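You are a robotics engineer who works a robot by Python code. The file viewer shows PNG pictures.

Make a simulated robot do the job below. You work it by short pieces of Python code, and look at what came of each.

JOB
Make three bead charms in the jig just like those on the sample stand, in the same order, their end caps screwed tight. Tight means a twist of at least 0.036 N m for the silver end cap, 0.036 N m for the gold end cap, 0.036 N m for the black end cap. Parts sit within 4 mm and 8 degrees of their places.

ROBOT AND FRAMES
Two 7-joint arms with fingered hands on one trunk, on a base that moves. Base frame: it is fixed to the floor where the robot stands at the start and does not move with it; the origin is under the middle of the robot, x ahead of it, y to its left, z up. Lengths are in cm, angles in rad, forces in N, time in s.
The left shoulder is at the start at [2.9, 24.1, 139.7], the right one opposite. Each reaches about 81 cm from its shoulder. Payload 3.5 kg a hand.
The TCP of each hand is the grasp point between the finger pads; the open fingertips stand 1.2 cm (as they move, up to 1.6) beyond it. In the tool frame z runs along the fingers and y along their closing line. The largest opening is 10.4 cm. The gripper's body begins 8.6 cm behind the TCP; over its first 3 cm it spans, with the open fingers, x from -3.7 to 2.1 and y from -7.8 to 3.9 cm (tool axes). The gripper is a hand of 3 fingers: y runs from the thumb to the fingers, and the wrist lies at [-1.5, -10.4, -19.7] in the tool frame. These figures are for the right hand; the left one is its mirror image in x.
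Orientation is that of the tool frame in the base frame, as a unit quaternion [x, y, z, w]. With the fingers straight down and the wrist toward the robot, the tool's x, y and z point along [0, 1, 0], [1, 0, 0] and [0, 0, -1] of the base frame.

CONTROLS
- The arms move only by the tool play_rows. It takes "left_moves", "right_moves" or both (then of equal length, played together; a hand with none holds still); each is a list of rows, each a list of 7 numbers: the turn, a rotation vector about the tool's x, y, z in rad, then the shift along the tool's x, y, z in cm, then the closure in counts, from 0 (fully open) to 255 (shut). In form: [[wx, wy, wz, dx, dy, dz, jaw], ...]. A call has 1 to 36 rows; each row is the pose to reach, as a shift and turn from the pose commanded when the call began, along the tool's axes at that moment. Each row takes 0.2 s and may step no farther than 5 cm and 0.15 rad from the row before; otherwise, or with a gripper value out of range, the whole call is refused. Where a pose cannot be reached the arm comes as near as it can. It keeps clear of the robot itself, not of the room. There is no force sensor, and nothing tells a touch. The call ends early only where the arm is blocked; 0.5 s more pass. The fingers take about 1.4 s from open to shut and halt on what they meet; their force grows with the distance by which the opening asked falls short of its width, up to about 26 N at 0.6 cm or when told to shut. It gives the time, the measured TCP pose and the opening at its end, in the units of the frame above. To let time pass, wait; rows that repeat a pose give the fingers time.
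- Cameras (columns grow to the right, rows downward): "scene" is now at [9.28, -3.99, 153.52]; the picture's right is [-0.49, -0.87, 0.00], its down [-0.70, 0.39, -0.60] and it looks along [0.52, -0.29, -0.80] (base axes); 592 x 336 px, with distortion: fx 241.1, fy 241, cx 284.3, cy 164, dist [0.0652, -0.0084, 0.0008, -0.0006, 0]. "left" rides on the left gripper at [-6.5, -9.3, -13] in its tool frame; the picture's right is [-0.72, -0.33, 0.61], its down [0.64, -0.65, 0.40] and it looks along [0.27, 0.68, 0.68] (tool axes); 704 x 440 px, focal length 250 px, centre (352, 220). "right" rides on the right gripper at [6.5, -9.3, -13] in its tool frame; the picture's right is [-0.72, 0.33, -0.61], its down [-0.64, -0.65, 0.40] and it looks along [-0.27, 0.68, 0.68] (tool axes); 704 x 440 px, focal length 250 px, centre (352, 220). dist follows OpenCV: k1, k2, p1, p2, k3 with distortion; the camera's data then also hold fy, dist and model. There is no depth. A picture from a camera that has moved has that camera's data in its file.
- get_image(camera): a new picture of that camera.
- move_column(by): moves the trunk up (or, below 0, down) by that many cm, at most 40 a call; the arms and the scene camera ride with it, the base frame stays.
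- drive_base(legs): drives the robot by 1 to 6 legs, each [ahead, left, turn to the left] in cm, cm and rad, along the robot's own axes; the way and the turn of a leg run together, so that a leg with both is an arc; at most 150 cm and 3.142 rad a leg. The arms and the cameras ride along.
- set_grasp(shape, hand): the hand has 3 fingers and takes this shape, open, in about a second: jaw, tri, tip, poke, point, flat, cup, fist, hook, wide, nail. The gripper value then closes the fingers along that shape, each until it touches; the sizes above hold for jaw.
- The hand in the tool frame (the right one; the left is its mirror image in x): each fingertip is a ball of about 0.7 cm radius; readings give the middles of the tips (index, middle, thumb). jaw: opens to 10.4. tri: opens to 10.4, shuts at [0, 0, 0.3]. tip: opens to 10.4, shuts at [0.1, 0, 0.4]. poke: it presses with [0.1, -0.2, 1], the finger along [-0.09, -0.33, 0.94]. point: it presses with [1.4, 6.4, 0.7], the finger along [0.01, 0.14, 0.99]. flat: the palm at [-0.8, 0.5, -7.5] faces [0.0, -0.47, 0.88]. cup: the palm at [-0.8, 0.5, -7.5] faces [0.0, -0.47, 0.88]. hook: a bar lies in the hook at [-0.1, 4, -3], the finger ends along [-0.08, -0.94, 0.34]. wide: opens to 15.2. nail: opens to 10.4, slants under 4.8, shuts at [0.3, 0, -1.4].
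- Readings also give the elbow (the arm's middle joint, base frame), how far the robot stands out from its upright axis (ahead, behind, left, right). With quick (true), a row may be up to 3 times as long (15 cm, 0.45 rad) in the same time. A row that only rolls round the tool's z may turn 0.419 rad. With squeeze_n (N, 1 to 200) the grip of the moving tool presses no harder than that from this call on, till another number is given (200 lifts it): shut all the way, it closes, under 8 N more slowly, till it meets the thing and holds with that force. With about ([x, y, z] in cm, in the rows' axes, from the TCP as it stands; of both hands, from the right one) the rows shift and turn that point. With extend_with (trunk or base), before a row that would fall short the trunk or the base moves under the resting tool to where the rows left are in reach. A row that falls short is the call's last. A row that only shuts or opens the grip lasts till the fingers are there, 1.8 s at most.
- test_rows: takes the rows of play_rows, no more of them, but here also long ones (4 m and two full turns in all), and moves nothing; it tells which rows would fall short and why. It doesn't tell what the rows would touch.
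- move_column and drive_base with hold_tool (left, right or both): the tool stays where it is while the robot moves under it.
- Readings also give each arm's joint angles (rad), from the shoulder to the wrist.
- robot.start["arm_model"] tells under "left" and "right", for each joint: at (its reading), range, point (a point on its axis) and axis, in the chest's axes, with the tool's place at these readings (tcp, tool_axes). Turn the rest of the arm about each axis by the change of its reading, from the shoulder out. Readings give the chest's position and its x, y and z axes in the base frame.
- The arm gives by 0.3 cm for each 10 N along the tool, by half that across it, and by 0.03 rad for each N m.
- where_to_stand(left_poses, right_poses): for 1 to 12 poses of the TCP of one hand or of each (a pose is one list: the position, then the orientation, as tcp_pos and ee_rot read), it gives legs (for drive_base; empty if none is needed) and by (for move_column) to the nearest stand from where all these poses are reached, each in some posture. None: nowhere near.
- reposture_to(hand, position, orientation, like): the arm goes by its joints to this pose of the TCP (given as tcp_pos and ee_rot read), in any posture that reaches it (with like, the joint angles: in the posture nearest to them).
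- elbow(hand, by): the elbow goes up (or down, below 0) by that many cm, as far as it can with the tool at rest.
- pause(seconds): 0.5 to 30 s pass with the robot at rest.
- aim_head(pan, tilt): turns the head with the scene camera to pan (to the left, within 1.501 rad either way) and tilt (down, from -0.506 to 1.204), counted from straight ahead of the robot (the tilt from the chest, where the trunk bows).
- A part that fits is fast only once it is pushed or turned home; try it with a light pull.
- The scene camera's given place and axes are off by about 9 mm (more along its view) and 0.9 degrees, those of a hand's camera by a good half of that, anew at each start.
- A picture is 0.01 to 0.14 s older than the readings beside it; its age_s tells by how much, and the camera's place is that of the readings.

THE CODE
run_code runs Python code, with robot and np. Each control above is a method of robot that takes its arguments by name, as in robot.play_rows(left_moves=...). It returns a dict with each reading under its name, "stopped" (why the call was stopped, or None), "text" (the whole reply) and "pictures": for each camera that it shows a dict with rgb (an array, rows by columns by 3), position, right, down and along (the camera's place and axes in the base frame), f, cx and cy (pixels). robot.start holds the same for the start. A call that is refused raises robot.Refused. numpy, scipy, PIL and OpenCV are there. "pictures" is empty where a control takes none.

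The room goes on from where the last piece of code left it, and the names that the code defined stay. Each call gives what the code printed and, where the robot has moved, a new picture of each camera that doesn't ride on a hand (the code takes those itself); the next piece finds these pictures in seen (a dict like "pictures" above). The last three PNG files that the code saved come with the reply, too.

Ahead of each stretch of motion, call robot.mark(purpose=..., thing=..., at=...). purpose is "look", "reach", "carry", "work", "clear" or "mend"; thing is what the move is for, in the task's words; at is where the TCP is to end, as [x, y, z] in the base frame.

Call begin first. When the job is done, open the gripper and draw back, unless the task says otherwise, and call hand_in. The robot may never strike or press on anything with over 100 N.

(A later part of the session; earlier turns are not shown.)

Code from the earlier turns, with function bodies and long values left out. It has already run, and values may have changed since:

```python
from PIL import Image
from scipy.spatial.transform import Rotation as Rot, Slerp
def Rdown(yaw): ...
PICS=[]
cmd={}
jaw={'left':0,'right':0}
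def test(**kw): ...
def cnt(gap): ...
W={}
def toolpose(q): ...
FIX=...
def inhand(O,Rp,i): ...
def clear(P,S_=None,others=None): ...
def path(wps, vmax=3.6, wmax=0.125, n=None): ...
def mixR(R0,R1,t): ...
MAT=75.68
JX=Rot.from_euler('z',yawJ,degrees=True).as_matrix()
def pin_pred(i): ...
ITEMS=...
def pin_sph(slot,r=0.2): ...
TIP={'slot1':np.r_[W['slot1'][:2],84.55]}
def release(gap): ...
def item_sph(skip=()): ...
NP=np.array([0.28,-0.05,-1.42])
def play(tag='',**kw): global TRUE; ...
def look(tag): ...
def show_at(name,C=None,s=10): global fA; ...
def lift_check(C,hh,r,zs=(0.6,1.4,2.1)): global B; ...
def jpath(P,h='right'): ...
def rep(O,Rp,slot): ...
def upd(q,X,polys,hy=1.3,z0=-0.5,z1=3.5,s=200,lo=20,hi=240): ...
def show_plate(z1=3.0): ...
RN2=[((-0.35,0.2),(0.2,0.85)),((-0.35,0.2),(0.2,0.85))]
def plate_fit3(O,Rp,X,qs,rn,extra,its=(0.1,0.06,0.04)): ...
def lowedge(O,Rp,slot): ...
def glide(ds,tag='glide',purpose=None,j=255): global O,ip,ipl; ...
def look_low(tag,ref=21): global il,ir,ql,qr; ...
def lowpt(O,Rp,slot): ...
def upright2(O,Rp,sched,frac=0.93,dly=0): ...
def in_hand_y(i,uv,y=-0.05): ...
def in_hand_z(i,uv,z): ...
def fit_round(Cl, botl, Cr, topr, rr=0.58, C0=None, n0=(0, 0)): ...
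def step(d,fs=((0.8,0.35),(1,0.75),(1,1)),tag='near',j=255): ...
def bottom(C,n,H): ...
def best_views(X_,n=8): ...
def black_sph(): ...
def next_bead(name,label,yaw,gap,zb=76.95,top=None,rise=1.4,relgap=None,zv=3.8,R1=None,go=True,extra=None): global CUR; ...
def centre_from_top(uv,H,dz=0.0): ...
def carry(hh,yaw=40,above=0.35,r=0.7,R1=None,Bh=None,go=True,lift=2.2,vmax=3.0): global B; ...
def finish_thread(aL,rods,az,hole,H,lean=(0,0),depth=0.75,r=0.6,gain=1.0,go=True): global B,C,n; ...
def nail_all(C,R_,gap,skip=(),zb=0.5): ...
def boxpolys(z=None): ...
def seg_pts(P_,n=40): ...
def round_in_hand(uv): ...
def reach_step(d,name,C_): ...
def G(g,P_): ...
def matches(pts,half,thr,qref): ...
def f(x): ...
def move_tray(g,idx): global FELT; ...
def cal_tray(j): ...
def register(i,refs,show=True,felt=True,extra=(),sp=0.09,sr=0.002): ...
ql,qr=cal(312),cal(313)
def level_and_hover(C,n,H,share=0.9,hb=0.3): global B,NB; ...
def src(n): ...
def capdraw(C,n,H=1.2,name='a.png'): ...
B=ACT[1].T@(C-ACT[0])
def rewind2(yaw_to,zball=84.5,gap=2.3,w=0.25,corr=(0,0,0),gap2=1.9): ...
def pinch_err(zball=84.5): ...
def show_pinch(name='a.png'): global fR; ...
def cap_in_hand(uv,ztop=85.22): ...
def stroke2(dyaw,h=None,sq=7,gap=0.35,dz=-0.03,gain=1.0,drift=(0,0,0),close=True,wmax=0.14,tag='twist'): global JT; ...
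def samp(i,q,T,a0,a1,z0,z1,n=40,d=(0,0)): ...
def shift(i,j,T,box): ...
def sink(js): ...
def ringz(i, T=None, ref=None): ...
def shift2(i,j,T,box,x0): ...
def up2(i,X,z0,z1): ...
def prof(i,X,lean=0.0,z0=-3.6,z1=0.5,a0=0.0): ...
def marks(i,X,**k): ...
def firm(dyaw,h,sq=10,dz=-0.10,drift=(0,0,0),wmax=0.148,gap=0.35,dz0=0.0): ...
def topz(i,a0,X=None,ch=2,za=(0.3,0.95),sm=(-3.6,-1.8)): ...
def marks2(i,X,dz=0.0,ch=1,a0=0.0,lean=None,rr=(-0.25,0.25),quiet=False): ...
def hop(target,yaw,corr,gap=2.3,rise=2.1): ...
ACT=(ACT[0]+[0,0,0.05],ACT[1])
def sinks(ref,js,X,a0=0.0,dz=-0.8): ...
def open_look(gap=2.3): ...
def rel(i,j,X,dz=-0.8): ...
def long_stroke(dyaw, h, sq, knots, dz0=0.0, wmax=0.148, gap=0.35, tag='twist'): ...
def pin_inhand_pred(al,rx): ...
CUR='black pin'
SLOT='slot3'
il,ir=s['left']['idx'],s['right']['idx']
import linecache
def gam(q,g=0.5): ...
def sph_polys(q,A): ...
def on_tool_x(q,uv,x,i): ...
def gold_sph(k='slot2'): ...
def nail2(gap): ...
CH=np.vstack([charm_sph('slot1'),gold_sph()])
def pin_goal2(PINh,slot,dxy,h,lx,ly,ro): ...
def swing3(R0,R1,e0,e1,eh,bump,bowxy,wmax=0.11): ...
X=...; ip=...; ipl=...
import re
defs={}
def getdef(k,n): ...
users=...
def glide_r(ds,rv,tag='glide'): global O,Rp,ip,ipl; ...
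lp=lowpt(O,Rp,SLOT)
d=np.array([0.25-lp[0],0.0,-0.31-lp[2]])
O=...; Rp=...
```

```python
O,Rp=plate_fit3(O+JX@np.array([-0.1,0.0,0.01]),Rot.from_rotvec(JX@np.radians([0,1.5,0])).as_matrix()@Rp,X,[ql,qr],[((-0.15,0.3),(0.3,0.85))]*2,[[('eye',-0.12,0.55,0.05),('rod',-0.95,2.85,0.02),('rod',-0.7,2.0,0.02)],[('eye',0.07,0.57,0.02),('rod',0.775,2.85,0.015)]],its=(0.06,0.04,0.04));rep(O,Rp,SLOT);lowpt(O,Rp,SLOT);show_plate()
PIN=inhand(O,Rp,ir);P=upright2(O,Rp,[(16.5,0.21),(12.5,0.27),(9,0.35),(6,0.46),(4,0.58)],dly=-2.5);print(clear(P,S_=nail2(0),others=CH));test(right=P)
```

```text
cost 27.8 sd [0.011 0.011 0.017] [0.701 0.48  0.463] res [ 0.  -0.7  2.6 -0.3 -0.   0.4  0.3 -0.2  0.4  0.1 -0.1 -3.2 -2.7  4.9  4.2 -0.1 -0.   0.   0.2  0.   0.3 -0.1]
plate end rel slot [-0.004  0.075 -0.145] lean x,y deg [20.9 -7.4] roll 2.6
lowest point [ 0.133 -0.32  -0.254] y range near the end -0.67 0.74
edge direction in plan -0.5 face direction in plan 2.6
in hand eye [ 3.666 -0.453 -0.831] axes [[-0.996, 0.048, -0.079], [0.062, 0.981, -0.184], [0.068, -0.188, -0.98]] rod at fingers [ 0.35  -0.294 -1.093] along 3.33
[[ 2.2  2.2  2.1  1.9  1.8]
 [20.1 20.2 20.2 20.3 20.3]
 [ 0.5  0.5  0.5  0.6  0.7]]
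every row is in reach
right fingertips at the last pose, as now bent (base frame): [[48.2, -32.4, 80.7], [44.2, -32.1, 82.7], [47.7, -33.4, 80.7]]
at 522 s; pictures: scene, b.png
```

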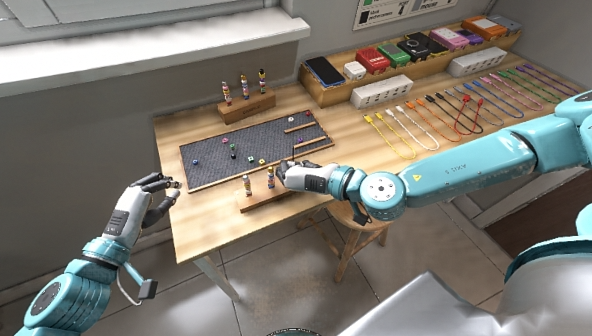

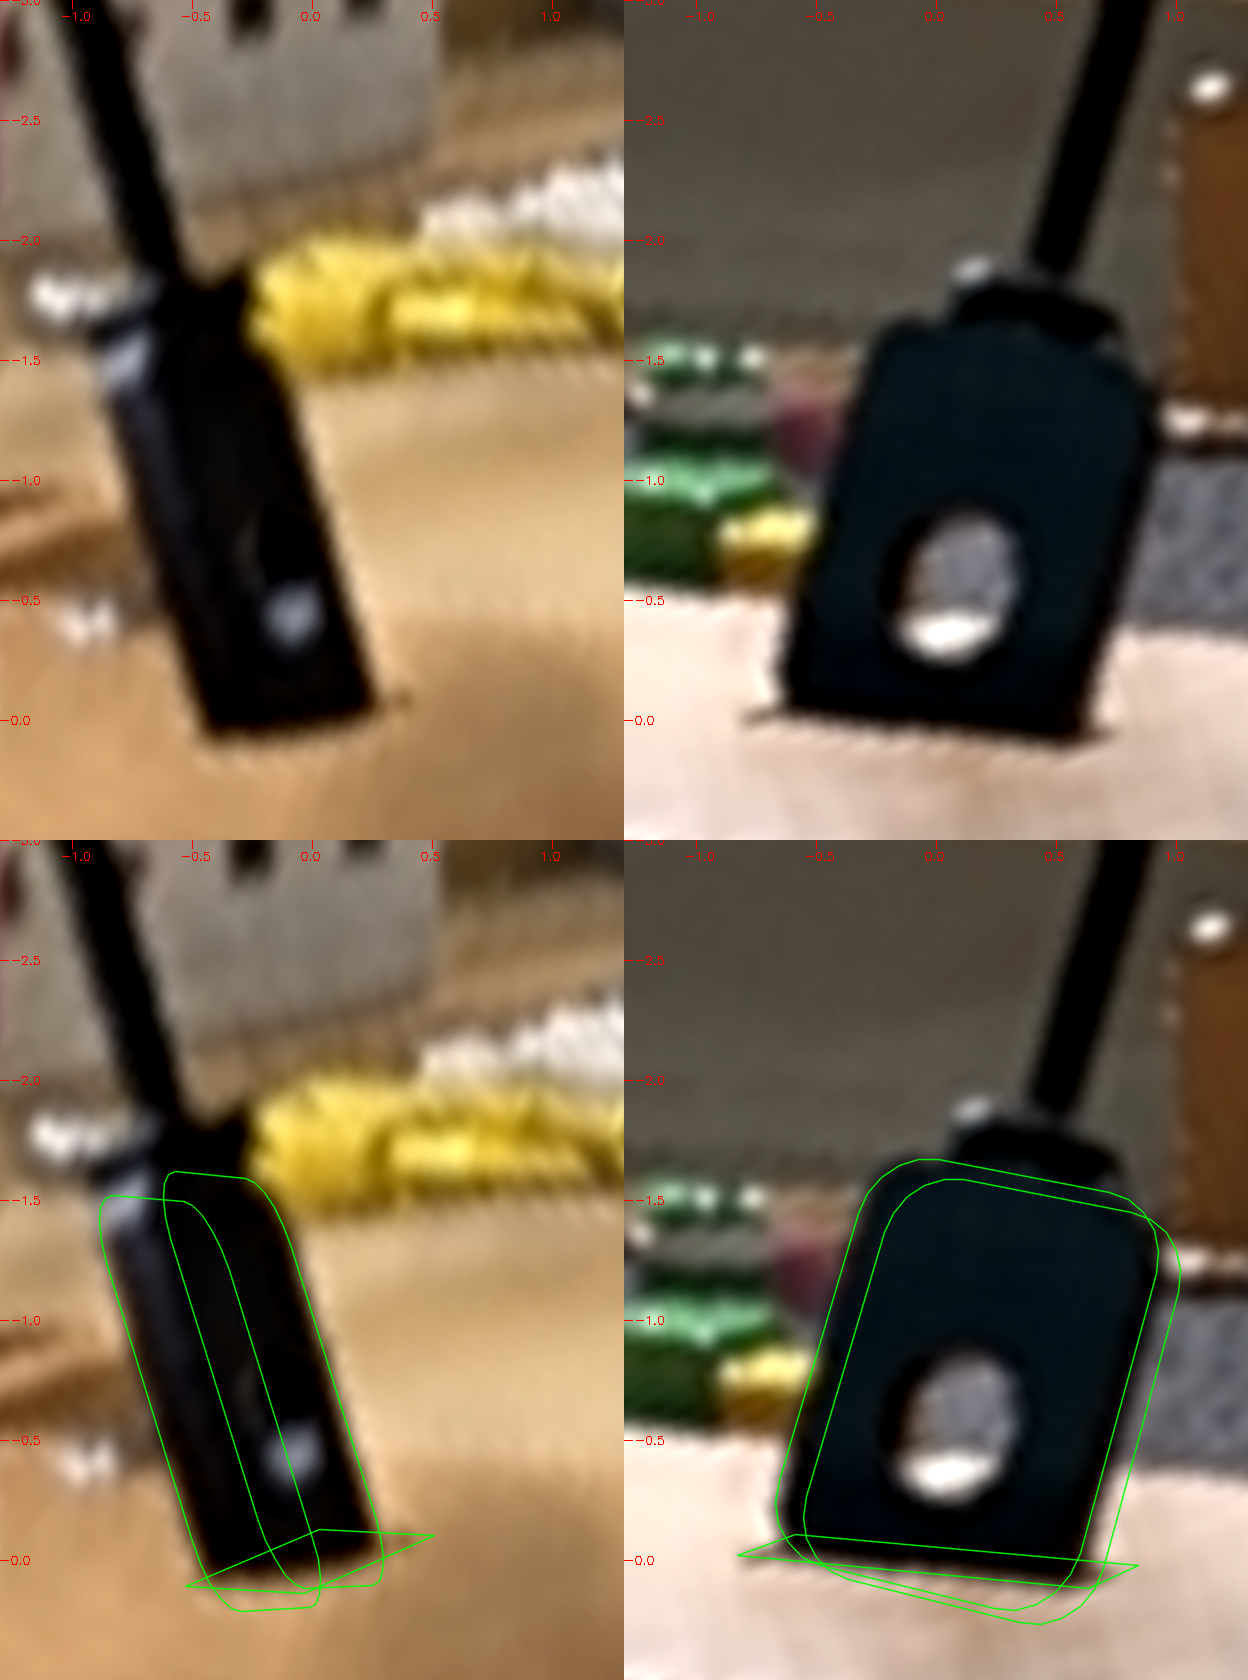

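```python
P=upright2(O,Rp,[(17.5,0.2),(13.5,0.26),(9.5,0.34),(6,0.46),(4,0.58)],dly=0);print(clear(P,S_=nail2(0),others=CH)[2])
ip=ir;ipl=il;robot.mark(purpose='carry',thing=CUR,at=[float(v) for v in P[-1][0]]);play('upright',right=P);look_low('upright',21)
O,Rp=pin_pred(ir);rep(O,Rp,SLOT);show_plate();Image.fromarray(np.hstack([PICS[il]['rgb'],PICS[ir]['rgb']])).save('a.png')
```

```text
[0.5 0.6 0.6 0.8 0.8]
upright right t 523.2 pos [ 49.59 -33.15  80.78] err [ 0.054 -0.079  0.347] roterr [0.002 0.003 0.001] gap 0.0 q [0.833, 1.169, -1.749, 2.171, -1.323, -1.004, 0.852]
reg 434 left 13 med 0.07 max 0.35 [-0.005 -0.011 -0.018] [-0.379 -0.033  0.174]
reg 435 right 2 med 0.14 max 0.19 [-0.004  0.081 -0.013] [-1.728 -0.181 -0.457]
434 435 [[0.41, 0.36, -1.4], [-0.93, -0.22, -5.73], [0.28, -0.82, -1.59]] hand moved [-1.132 -0.161  0.121]
plate end rel slot [-0.045 -0.091 -0.618] lean x,y deg [ 5.5 -7.3] roll 2.3
at 523 s; pictures: scene, b.png, a.png
```

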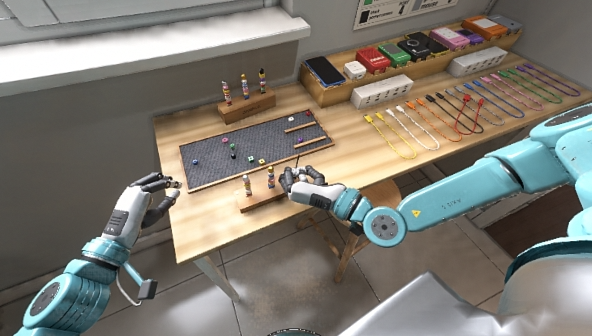

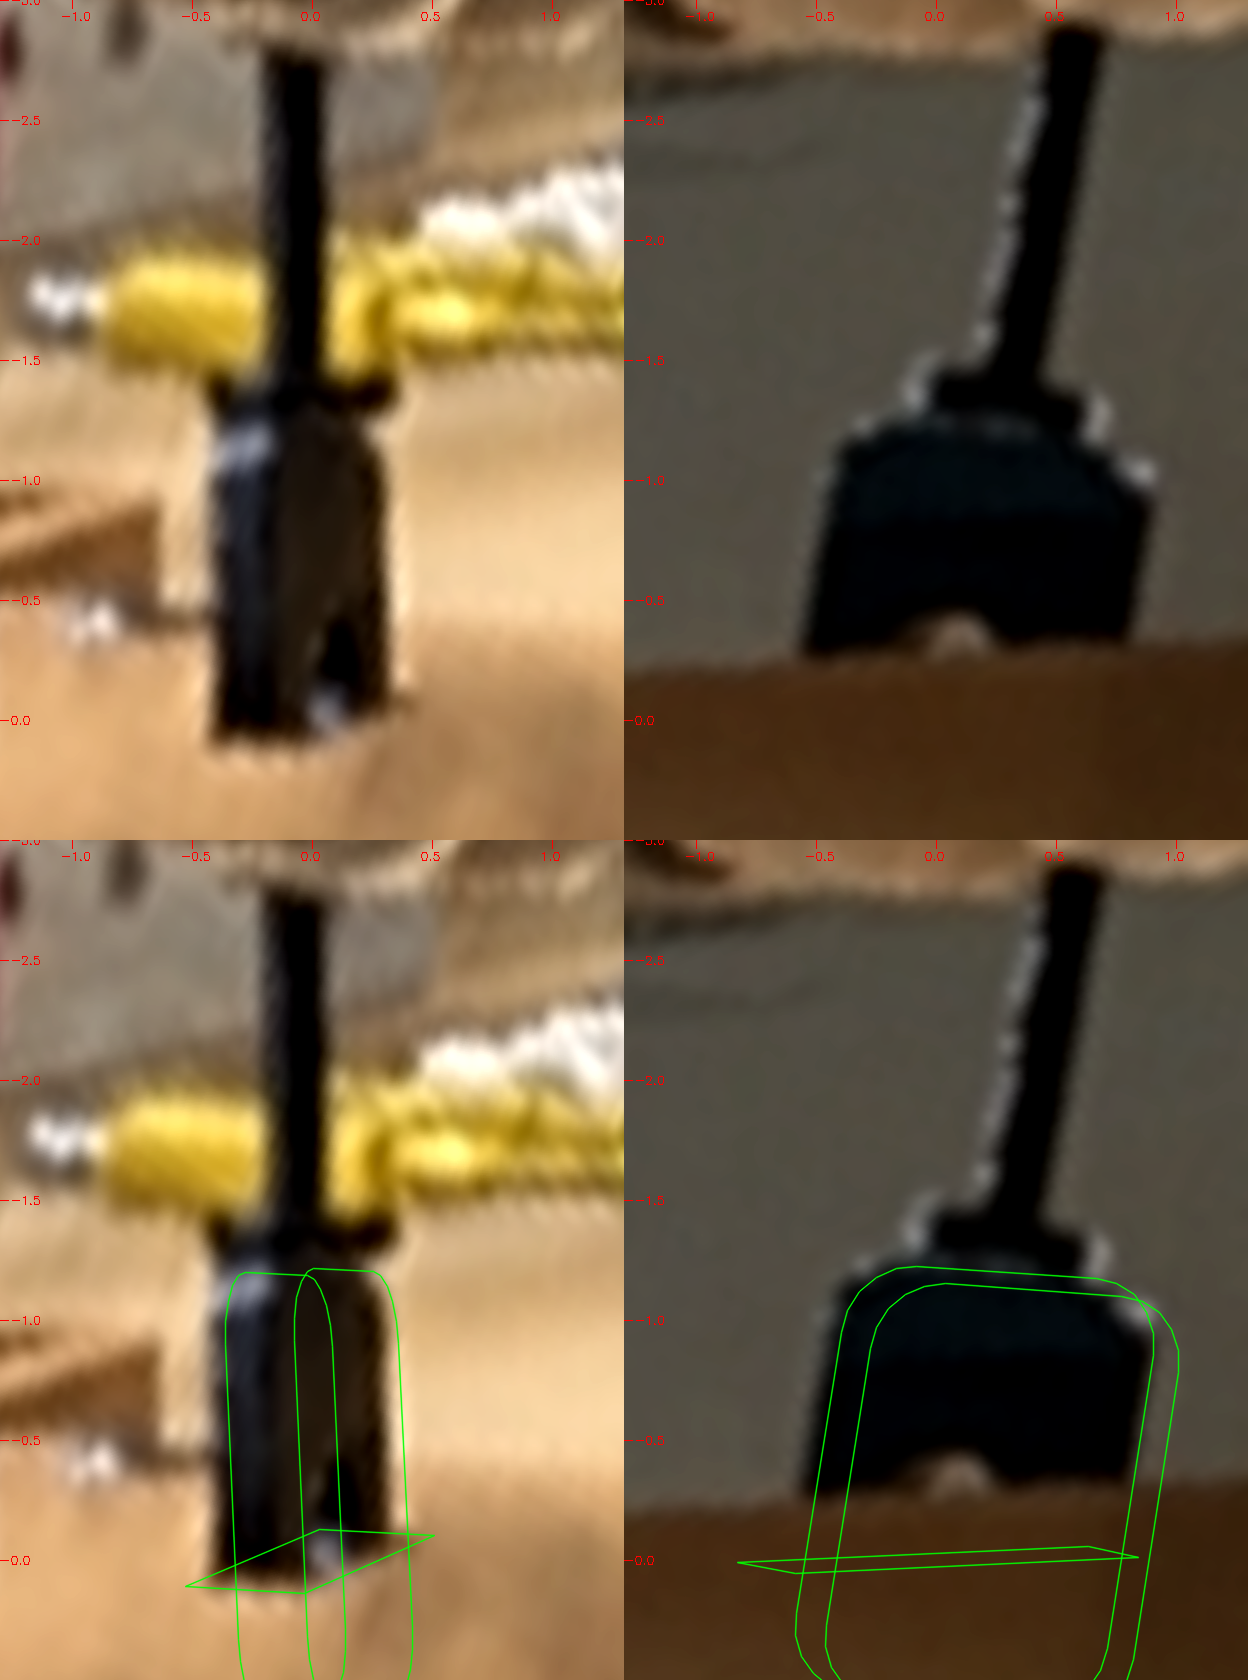

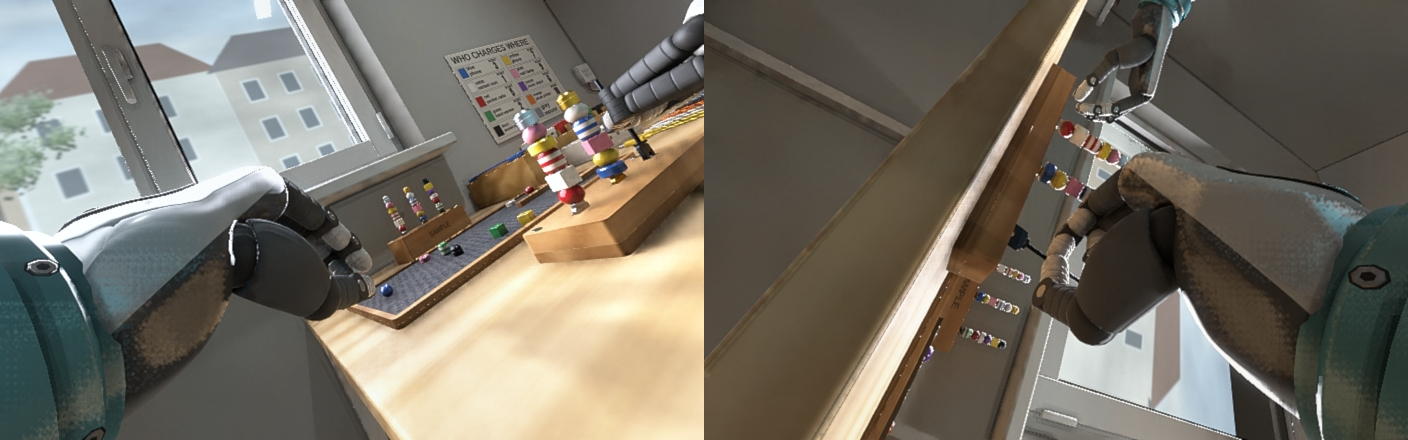

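```python
glide([(-0.1,0.03,-0.08),(-0.18,0.07,-0.24),(-0.22,0.11,-0.44),(-0.23,0.13,-0.56)],tag='sink');release(1.0);look_low('released',435)
Image.fromarray(np.hstack([upd(q,W[s_],[],z1=8.7,s=105) for q,s_ in((ql,'slot1'),(ql,'slot2'),(ql,'slot3'),(qr,'slot3'))])).save('a.png')
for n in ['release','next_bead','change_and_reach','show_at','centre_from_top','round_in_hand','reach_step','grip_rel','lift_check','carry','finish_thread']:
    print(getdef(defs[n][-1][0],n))
```

```text
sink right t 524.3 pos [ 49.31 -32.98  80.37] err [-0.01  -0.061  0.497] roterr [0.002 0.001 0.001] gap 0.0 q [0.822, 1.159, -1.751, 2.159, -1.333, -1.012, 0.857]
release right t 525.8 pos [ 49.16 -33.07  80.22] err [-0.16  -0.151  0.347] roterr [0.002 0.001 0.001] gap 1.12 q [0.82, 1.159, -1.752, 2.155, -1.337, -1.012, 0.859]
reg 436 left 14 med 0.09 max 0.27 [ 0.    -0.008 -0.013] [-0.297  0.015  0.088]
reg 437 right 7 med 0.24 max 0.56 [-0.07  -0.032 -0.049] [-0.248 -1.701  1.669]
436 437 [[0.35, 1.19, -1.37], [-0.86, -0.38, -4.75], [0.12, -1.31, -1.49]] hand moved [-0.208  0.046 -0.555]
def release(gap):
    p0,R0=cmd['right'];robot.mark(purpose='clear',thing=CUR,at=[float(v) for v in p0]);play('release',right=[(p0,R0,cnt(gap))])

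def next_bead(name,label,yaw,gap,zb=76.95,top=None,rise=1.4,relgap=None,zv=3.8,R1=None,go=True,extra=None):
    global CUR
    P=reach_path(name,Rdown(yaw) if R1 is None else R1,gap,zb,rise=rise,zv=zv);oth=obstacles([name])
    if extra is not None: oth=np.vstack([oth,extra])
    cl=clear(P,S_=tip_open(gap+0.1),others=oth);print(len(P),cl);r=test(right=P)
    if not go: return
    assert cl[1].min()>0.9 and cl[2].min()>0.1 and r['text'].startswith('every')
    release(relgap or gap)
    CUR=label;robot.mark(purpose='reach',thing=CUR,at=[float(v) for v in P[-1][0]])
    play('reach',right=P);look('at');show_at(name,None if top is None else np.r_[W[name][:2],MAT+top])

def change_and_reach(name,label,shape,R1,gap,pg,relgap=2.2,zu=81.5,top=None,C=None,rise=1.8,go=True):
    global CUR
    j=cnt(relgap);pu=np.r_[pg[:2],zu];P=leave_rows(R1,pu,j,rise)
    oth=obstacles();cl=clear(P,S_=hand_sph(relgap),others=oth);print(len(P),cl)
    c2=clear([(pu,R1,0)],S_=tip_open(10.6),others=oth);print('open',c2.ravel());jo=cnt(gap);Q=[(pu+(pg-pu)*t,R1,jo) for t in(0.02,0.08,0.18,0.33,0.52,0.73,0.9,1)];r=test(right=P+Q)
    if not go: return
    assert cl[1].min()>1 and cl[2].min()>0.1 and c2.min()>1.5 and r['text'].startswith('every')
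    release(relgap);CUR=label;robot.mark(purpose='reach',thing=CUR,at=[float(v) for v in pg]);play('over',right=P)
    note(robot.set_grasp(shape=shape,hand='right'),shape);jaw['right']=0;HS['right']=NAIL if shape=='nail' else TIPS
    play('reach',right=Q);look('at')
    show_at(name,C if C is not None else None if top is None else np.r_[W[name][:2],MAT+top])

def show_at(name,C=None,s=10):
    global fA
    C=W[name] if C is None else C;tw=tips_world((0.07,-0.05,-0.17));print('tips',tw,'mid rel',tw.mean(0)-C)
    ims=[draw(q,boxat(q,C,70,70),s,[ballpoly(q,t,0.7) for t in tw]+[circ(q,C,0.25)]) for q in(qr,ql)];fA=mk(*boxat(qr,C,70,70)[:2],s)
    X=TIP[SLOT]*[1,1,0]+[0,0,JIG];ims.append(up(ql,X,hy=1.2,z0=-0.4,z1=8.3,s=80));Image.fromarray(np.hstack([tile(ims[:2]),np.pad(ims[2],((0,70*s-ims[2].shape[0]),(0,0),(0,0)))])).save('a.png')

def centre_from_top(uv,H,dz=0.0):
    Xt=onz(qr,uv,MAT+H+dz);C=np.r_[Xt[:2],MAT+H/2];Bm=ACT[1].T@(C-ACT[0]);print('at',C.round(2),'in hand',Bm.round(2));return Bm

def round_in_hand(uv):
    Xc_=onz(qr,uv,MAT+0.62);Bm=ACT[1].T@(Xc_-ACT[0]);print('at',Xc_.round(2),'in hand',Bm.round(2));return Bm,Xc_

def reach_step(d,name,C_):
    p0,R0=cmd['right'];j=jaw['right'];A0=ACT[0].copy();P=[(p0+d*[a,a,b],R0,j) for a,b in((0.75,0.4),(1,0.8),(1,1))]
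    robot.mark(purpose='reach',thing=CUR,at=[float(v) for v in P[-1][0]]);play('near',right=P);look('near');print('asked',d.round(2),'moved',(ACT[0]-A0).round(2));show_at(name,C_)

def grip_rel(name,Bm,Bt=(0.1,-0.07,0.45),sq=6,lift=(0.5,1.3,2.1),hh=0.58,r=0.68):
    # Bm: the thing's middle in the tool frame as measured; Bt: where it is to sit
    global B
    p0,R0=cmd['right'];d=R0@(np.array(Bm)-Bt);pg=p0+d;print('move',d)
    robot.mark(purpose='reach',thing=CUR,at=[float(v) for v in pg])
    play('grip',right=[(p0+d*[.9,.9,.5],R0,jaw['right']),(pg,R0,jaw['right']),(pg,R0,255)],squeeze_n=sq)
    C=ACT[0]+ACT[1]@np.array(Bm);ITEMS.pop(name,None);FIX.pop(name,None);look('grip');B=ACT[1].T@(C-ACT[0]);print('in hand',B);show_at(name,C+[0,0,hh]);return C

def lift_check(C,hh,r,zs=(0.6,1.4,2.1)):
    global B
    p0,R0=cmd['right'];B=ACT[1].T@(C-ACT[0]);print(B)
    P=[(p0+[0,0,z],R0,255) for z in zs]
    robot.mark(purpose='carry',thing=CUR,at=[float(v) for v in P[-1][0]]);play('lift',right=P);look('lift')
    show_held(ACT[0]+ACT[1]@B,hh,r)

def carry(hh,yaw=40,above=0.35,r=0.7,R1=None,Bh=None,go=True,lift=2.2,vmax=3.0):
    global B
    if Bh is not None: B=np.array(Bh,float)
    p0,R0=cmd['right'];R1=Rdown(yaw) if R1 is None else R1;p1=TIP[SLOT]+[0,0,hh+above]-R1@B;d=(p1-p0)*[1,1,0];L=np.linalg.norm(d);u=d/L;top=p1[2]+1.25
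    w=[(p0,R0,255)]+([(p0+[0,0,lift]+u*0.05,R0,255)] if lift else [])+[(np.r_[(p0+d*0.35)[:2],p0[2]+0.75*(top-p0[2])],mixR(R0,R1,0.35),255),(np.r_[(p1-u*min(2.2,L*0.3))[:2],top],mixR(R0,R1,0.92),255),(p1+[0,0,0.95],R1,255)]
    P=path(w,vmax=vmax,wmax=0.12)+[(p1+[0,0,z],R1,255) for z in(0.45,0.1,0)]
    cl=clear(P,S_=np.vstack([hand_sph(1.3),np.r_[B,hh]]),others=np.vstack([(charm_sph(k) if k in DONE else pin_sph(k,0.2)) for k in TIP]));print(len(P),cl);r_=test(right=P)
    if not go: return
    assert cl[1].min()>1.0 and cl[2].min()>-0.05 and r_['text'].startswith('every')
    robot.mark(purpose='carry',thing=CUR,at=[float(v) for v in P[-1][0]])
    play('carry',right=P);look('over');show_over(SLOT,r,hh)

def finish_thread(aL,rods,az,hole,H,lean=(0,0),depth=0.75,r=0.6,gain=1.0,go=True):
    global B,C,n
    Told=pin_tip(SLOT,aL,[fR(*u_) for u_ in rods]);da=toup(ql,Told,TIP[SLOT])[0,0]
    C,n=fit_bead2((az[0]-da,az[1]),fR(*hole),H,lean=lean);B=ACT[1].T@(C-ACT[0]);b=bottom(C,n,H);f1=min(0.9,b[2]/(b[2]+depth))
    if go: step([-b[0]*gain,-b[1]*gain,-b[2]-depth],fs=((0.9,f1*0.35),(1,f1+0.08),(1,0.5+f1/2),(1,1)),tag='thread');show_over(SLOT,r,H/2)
at 526 s; pictures: scene, a.png
```

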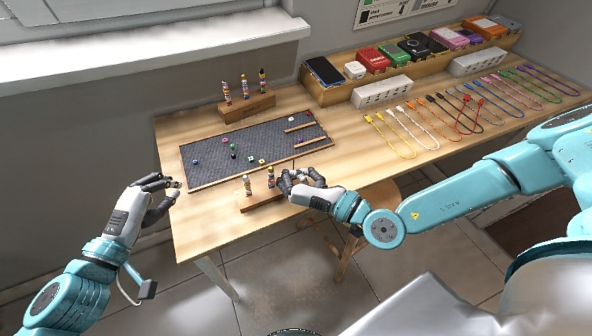

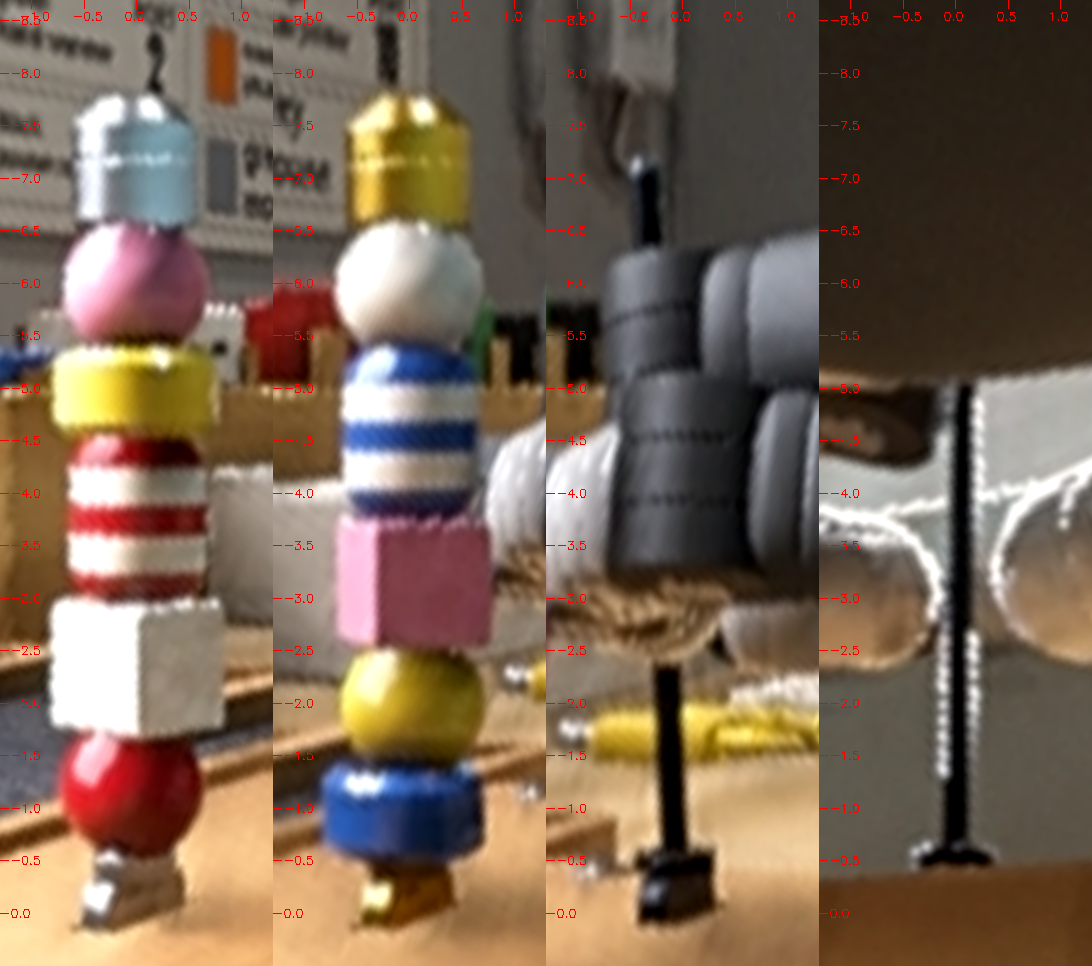

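```python
TIP['slot3']=np.r_[W['slot3'][:2]+(JX@[0.33,0.0,0])[:2],84.55]
for y_ in range(40,131,10): print(y_,nail_all(W['greenstripe'],Rdown(y_),2.0,['greenstripe'],zb=0.85))
p0,R0=cmd['right'];j0=jaw['right'];jo=cnt(2.0);Rn=Rdown(92);pn=np.r_[W['greenstripe'][:2],0]-Rn@NP*[1,1,0];pn[2]=75.75;zt=R0[:,2]*[1,1,0];zt/=np.linalg.norm(zt);print(p0,zt)
bk=JX@np.array([-1,0.05,0])
wps=[(p0,R0,j0),(p0+bk*1.0+[0,0.0,0.15],R0,j0),(p0+bk*1.2+[0,-0.1,2.4],mixR(R0,Rn,0.03),j0),(np.array([49.9,-33.4,86.7]),mixR(R0,Rn,0.18),cnt(1.5)),(np.array([57.5,-30.5,86.3]),mixR(R0,Rn,0.62),jo),(pn+[-1.2,-0.8,4.6],mixR(R0,Rn,0.97),jo),(pn+[0,0,1.3],Rn,jo),(pn,Rn,jo)]
P=path(wps,vmax=3.2,wmax=0.125);OB=np.vstack([CH,item_sph(['greenstripe'])])
c=np.hstack([clear([a],S_=nail2(10.4*(1-a[2]/255)),others=OB) for a in P]);print(len(P),c);print(np.hstack([clear([a],S_=nail2(10.4*(1-a[2]/255)),others=pin_sph('slot3',0.12)) for a in P])[2]);r=test(right=P);print(jpath(P)[::3].round(2))
```

```text
40 [('pinkdisc', 0.2), ('greencube', 1.23), ('blackcap', 1.27)]
50 [('pinkdisc', 0.67), ('blackcap', 1.53), ('greencube', 1.77)]
60 [('pinkdisc', 1.12), ('blackcap', 1.79), ('greencube', 2.41)]
70 [('pinkdisc', 1.46), ('blackcap', 2.03), ('greencube', 3.1)]
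80 [('pinkdisc', 1.78), ('blackcap', 1.97), ('blueround', 3.59)]
90 [('blackcap', 1.67), ('pinkdisc', 2.1), ('blueround', 3.46)]
100 [('blackcap', 1.34), ('pinkdisc', 2.4), ('blueround', 3.65)]
110 [('blackcap', 1.01), ('pinkdisc', 2.22), ('back', 3.4)]
120 [('blackcap', 0.64), ('pinkdisc', 1.97), ('back', 2.82)]
130 [('blackcap', 0.23), ('pinkdisc', 1.7), ('back', 2.31)]
[ 49.32  -32.919  79.873] [ 0.972 -0.234 -0.   ]
16 [[ 1.4  4.   7.3  8.7  8.9  9.2 10.5 10.6 10.6 10.3  9.4  8.   6.1  3.6  1.4  0.5]
 [20.4 20.8 21.2 21.1 20.5 19.7 18.8 17.8 16.9 15.9 14.6 13.2 12.  11.3 11.3 11.4]
 [ 1.1  1.3  2.   2.7  2.8  3.2  4.1  5.4  6.9  8.3  8.2  7.2  5.1  3.1  1.8  1.5]]
[ 0.6  0.6  0.7  2.   2.7  3.6  4.8  6.1  7.5  8.9 10.2 10.9 11.3 11.4 10.8 10.4]
every row is in reach
right fingertips at the last pose, as now bent (base frame): [[65.3, -22.8, 77.5], [66.5, -24.3, 80.9], [65.4, -25.3, 77.6]]
[[ 0.8   1.16 -1.76  2.18 -1.34 -1.04  0.83]
 [ 1.09  1.4  -1.66  2.45 -0.66 -0.66  0.57]
 [ 1.64  1.29 -1.86  2.27  0.51 -0.44 -0.08]
 [ 1.81  1.   -1.89  1.86  1.69 -0.55 -0.89]
 [ 1.62  0.58 -1.71  1.16  2.15 -0.97 -1.28]
 [ 1.49  0.32 -1.66  0.67  2.23 -1.12 -1.51]]
at 526 s; pictures: scene
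```

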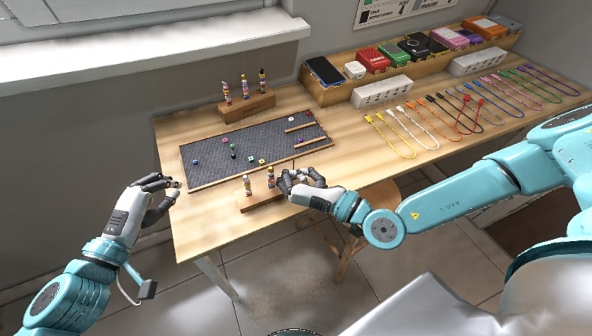

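```python
Rn=Rdown(65);pn=np.r_[W['greenstripe'][:2],0]-Rn@NP*[1,1,0];pn[2]=75.75
wps=[(p0,R0,j0),(p0+bk*1.0+[0,0.0,0.15],R0,j0),(p0+bk*1.2+[0,-0.1,2.4],mixR(R0,Rn,0.03),j0),(np.array([49.9,-33.4,86.2]),mixR(R0,Rn,0.18),cnt(1.5)),(np.array([57.5,-30.5,85.0]),mixR(R0,Rn,0.62),jo),(pn+[-1.2,-0.8,4.2],mixR(R0,Rn,0.97),jo),(pn+[0,0,1.3],Rn,jo),(pn,Rn,jo)]
P=path(wps,vmax=3.2,wmax=0.125)
P=[(p0+bk*0.55+[0,0,0.05],R0,j0)]+P
c=np.hstack([clear([a],S_=nail2(10.4*(1-a[2]/255)),others=OB) for a in P]);c2=np.hstack([clear([a],S_=nail2(10.4*(1-a[2]/255)),others=pin_sph('slot3',0.12)) for a in P])[2];print(len(P),c,c2);print(np.array([a[0] for a in P[:5]]).round(2));r=test(right=P)
if r['text'].startswith('every') and c[2].min()>0.4 and c2.min()>0.2:
    robot.mark(purpose='clear',thing=CUR,at=[float(v) for v in P[2][0]]);CUR='green striped bead'
    robot.mark(purpose='reach',thing=CUR,at=[float(v) for v in pn]);play('reach',right=P);look('at');show_at('greenstripe',np.r_[W['greenstripe'][:2],MAT+1.58])
```

```text
16 [[ 1.1  1.4  4.1  7.1  8.1  8.1  8.2  8.7  9.4  9.1  8.4  7.5  5.9  3.6  1.4  0.5]
 [20.2 20.4 20.7 21.  20.7 20.  19.  17.9 17.  16.1 15.1 14.  13.1 12.8 12.8 12.9]
 [ 0.8  1.1  1.3  1.8  2.4  2.8  3.7  4.9  6.1  7.4  7.4  6.6  5.1  3.4  2.3  1.8]] [0.2 0.6 0.6 0.7 1.8 2.4 3.2 4.  4.8 5.9 7.3 8.1 8.5 8.6 7.8 7.3]
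[[ 48.78 -32.84  79.92]
 [ 48.26 -32.77  80.25]
 [ 48.17 -32.88  82.78]
 [ 49.14 -33.27  85.52]
 [ 50.4  -33.37  86.19]]
every row is in reach
right fingertips at the last pose, as now bent (base frame): [[65.8, -22.9, 77.5], [66.2, -24.8, 80.9], [64.9, -25.2, 77.6]]
at 526 s; pictures: scene
```

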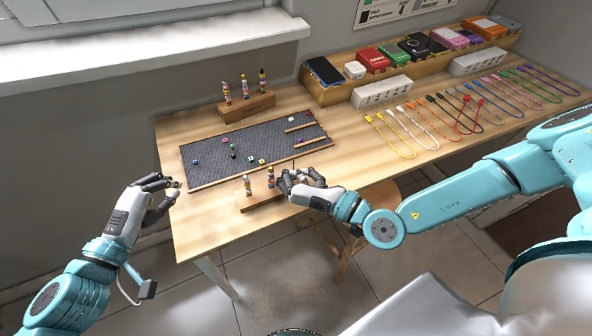

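```python
robot.mark(purpose='reach',thing='green striped bead',at=[float(v) for v in pn]);CUR='green striped bead';play('reach',right=P);look('at');show_at('greenstripe',np.r_[W['greenstripe'][:2],MAT+1.58])
```

```text
reach right t 529.4 pos [ 65.42 -23.81  76.14] err [-0.186  0.151  0.39 ] roterr [0.    0.    0.005] gap 1.89 q [1.508, 0.552, -1.693, 1.159, 1.918, -0.712, -0.768]
reg 438 left 9 med 0.14 max 0.69 [-0.018 -0.042 -0.034] [-0.895 -0.188  1.352]
reg 439 right 150 med err 0.24 max 4.57 [-0.016 -0.14  -0.097] [1.457 0.235 1.849]
pics 438 439 cam-based err [-0.191  0.127  0.315] rot [-0.046 -0.009  0.289] tips [[0.2, 1.77, -1.4], [-0.86, -0.38, -4.75], [0.12, -1.89, -1.55]]
actual - nominal [-0.233  0.095  0.414]
tips [[ 65.888 -22.158  77.634]
 [ 64.431 -25.516  77.787]] mid rel [-0.172  0.052  0.45 ]
at 529 s; pictures: scene, a.png
```

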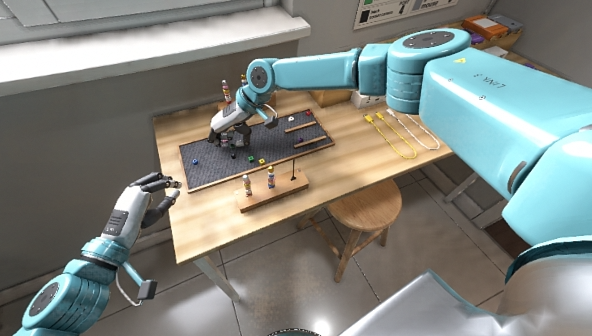

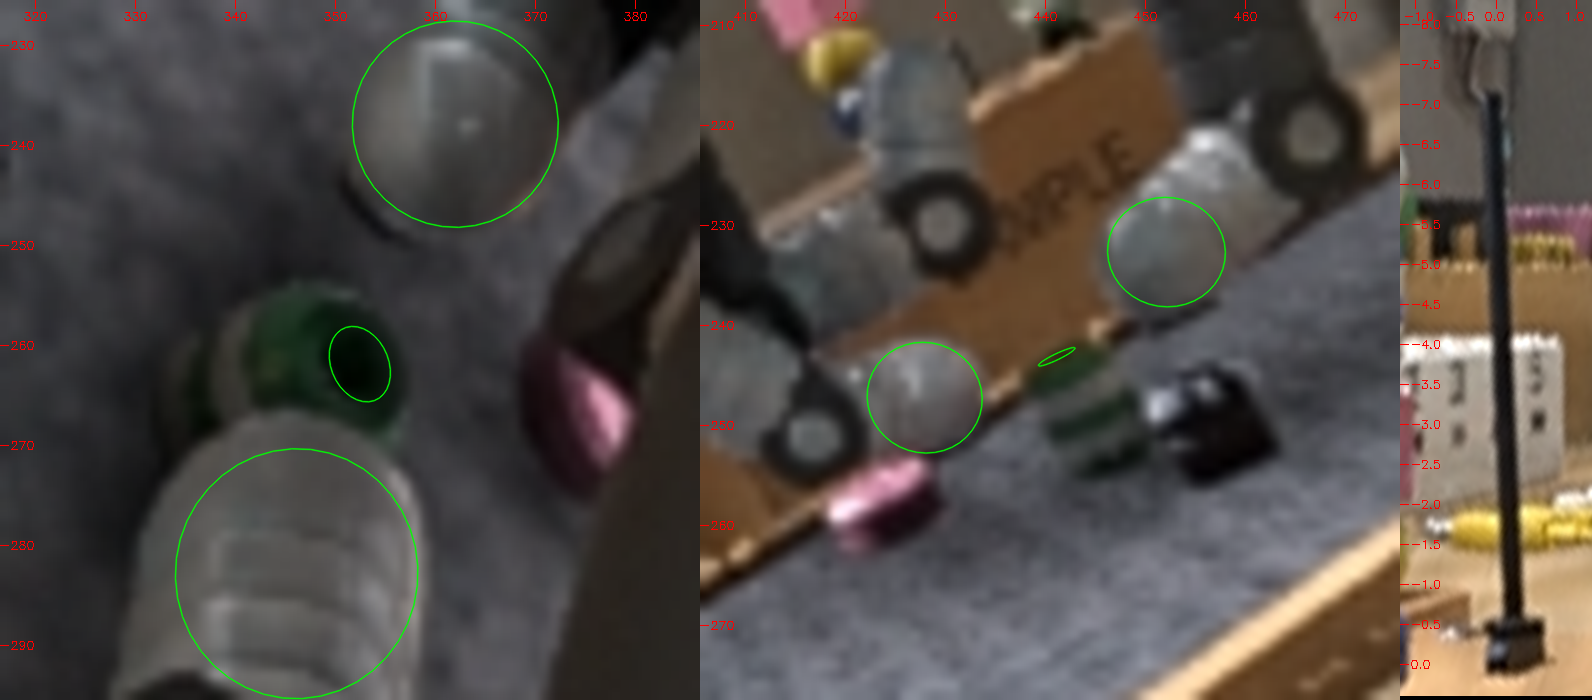

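```python
Bm=centre_from_top(fA(356,361),1.6,dz=-0.04)
def ngrip_rel(name,Bm,Bt,sq=5,hh=0.78):
    global B
    p0,R0=cmd['right'];d=R0@(np.array(Bm)-Bt);j=jaw['right'];print('move',d.round(2));C=ACT[0]+ACT[1]@np.array(Bm)
    robot.mark(purpose='reach',thing=CUR,at=[float(v) for v in p0+d])
    play('grip',right=[(p0+d*[.9,.9,.4],R0,j),(p0+d*[1,1,.85],R0,j),(p0+d,R0,j),(p0+d,R0,255)],squeeze_n=sq);ITEMS.pop(name,None);FIX.pop(name,None);look('grip');B=ACT[1].T@(C-ACT[0]);print('in hand',B.round(2));show_at(name,C+[0,0,hh]);return C
Cg=ngrip_rel('greenstripe',Bm,(0.28,-0.1,-1.47))
```

```text
at [ 65.31 -23.87  76.48] in hand [ 0.08 -0.07 -0.41]
move [ 0.2  -0.06 -1.06]
grip right t 531.5 pos [ 65.67 -24.18  75.01] err [-0.126 -0.211  0.331] roterr [ 0.    -0.002 -0.002] gap 1.01 q [1.48, 0.534, -1.677, 1.115, 1.927, -0.712, -0.806]
reg 440 left 9 med 0.09 max 0.29 [-0.015 -0.015 -0.03 ] [-0.429 -0.037  0.42 ]
reg 441 right 147 med err 0.29 max 4.89 [-0.033 -0.01  -0.007] [-0.321 -2.232  2.637]
pics 440 441 cam-based err [-0.095 -0.063  0.31 ] rot [-0.041 -0.062 -0.074] tips [[0.27, 1.14, -1.42], [-0.84, -0.47, -5.09], [0.17, -1.42, -1.56]]
actual - nominal [-0.142 -0.044  0.393]
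in hand [ 0.42 -0.01 -1.49]
tips [[ 65.848 -22.898  76.577]
 [ 64.865 -25.263  76.719]] mid rel [ 0.042 -0.214 -0.612]
at 531 s; pictures: scene, a.png
```

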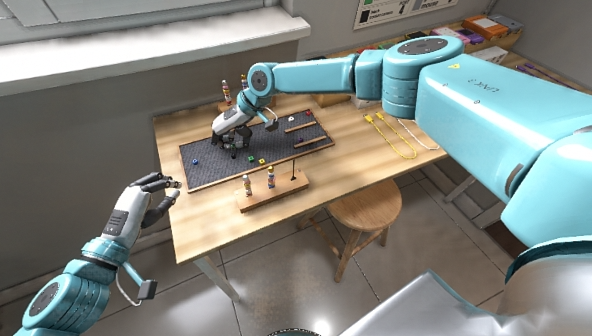

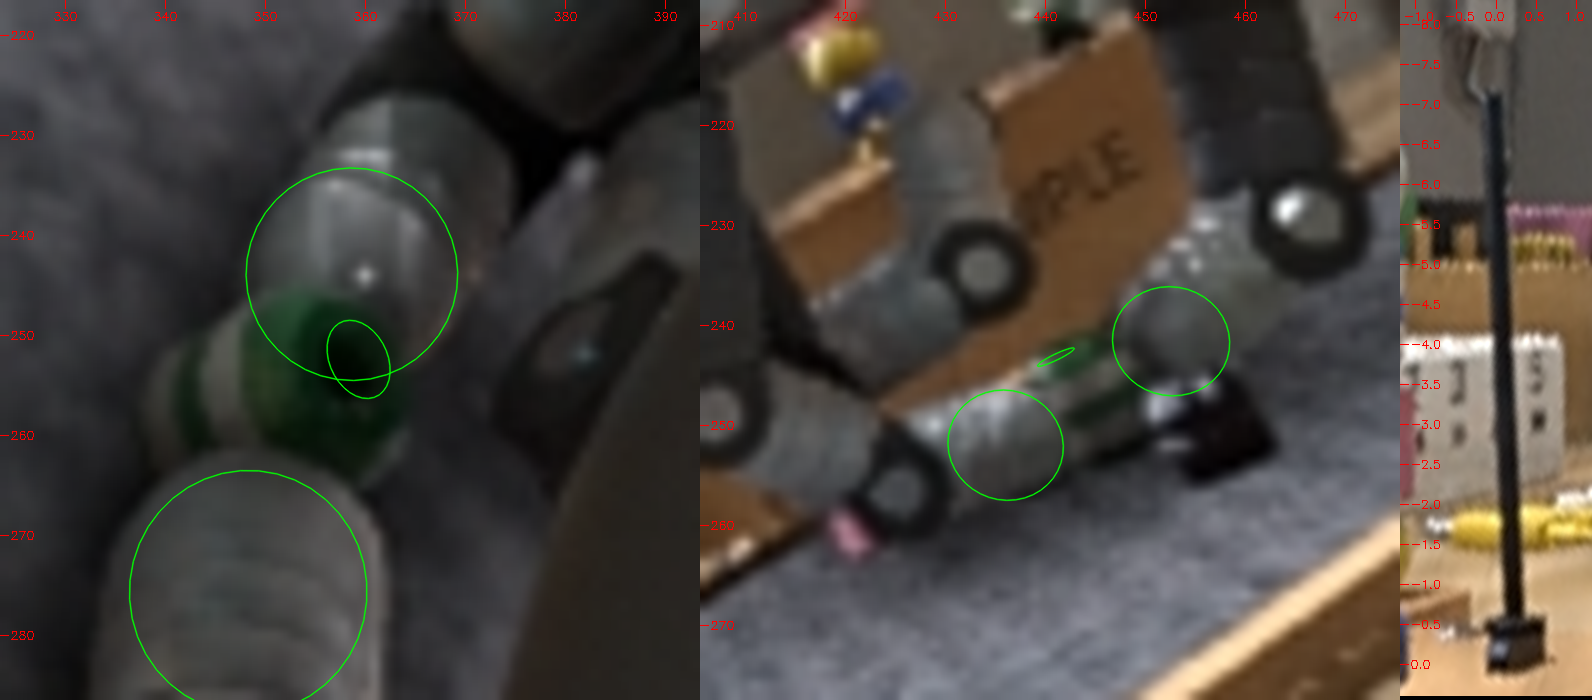

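```python
lift_check(ACT[0]+ACT[1]@np.array([0.38,-0.1,-1.49]),0.78,0.6)
```

```text
[ 0.38 -0.1  -1.49]
lift right t 532.4 pos [ 65.69 -24.29  77.21] err [-0.125 -0.293  0.436] roterr [ 0.001 -0.001 -0.001] gap 0.87 q [1.52, 0.562, -1.677, 1.169, 1.908, -0.735, -0.754]
reg 442 left 9 med 0.12 max 4.48 [-0.022 -0.029 -0.042] [-0.835 -0.205  0.925]
reg 443 right 168 med err 0.24 max 4.36 [-0.019  0.075 -0.063] [ 0.81  -0.512  1.557]
pics 442 443 cam-based err [-0.127 -0.141  0.353] rot [-0.023 -0.106 -0.049] tips [[0.32, 1.2, -1.45], [-0.81, -0.32, -5.64], [0.3, -1.31, -1.59]]
actual - nominal [-0.155 -0.149  0.431]
(319, 225, 383, 289)
at 532 s; pictures: scene, a.png
```

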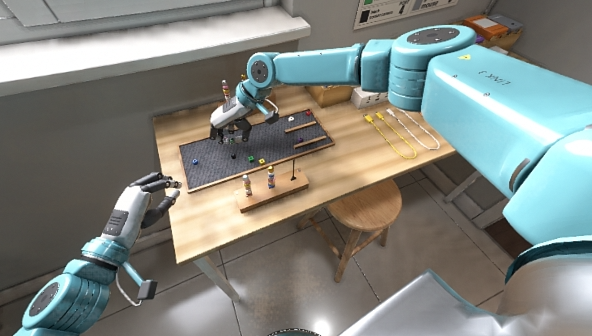

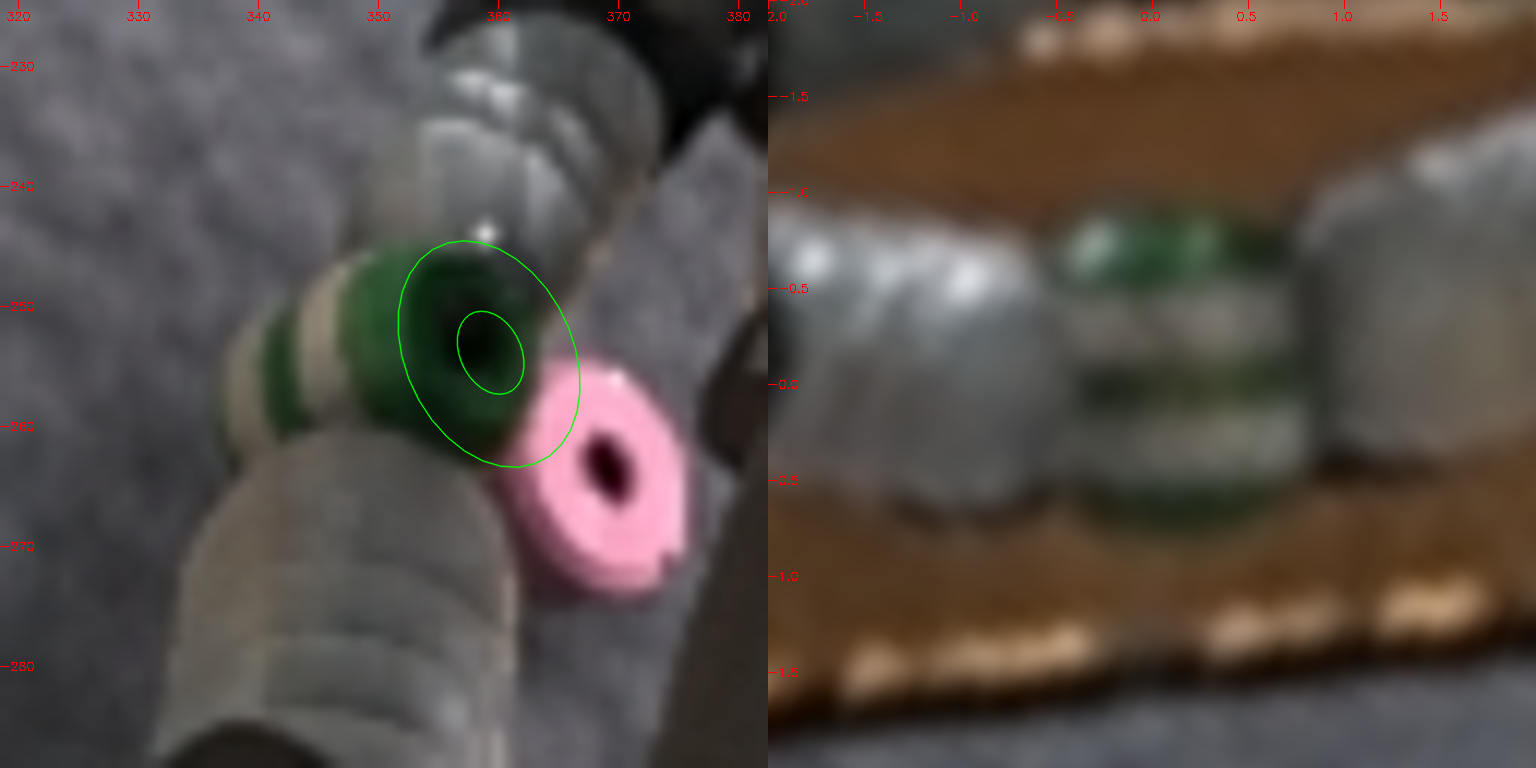

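```python
carry(0.8,yaw=40,above=0.3,r=0.6,Bh=(0.45,-0.17,-1.52),lift=0)
```

```text
12 [[ 2.4  4.4  6.5  8.   8.9  8.7  8.7  8.5  8.4  7.9  7.5  7.4]
 [12.7 12.7 13.1 14.  15.1 16.6 18.4 19.7 20.3 20.2 20.1 20.1]
 [ 7.3  8.1  9.3  7.4  5.4  3.1  2.   1.5  1.2  0.7  0.4  0.3]]
every row is in reach
right fingertips at the last pose, as now bent (base frame): [[49.4, -31.8, 85.9], [49.0, -33.7, 90.2], [47.6, -33.4, 86.1]]
carry right t 535.2 pos [ 48.96 -32.72  84.52] err [ 0.102 -0.018  0.39 ] roterr [ 0.004 -0.002 -0.005] gap 0.87 q [1.792, 1.26, -1.913, 2.25, 1.082, -0.717, 0.48]
reg 444 left 14 med 0.08 max 0.5 [ 0.002 -0.007 -0.013] [-0.258 -0.029 -0.044]
reg 445 right 91 med err 0.14 max 2.03 [-0.078  0.009 -0.19 ] [-2.35  -0.15   4.339]
pics 444 445 cam-based err [0.041 0.006 0.494] rot [ 0.184  0.109 -0.329] tips [[0.32, 1.2, -1.45], [-0.81, -0.32, -5.64], [0.3, -1.31, -1.59]]
actual - nominal [ 0.01  -0.024  0.581]
bead rel tip [0.045 0.004 1.596]
(306, 231, 370, 295)
at 535 s; pictures: scene, a.png
```

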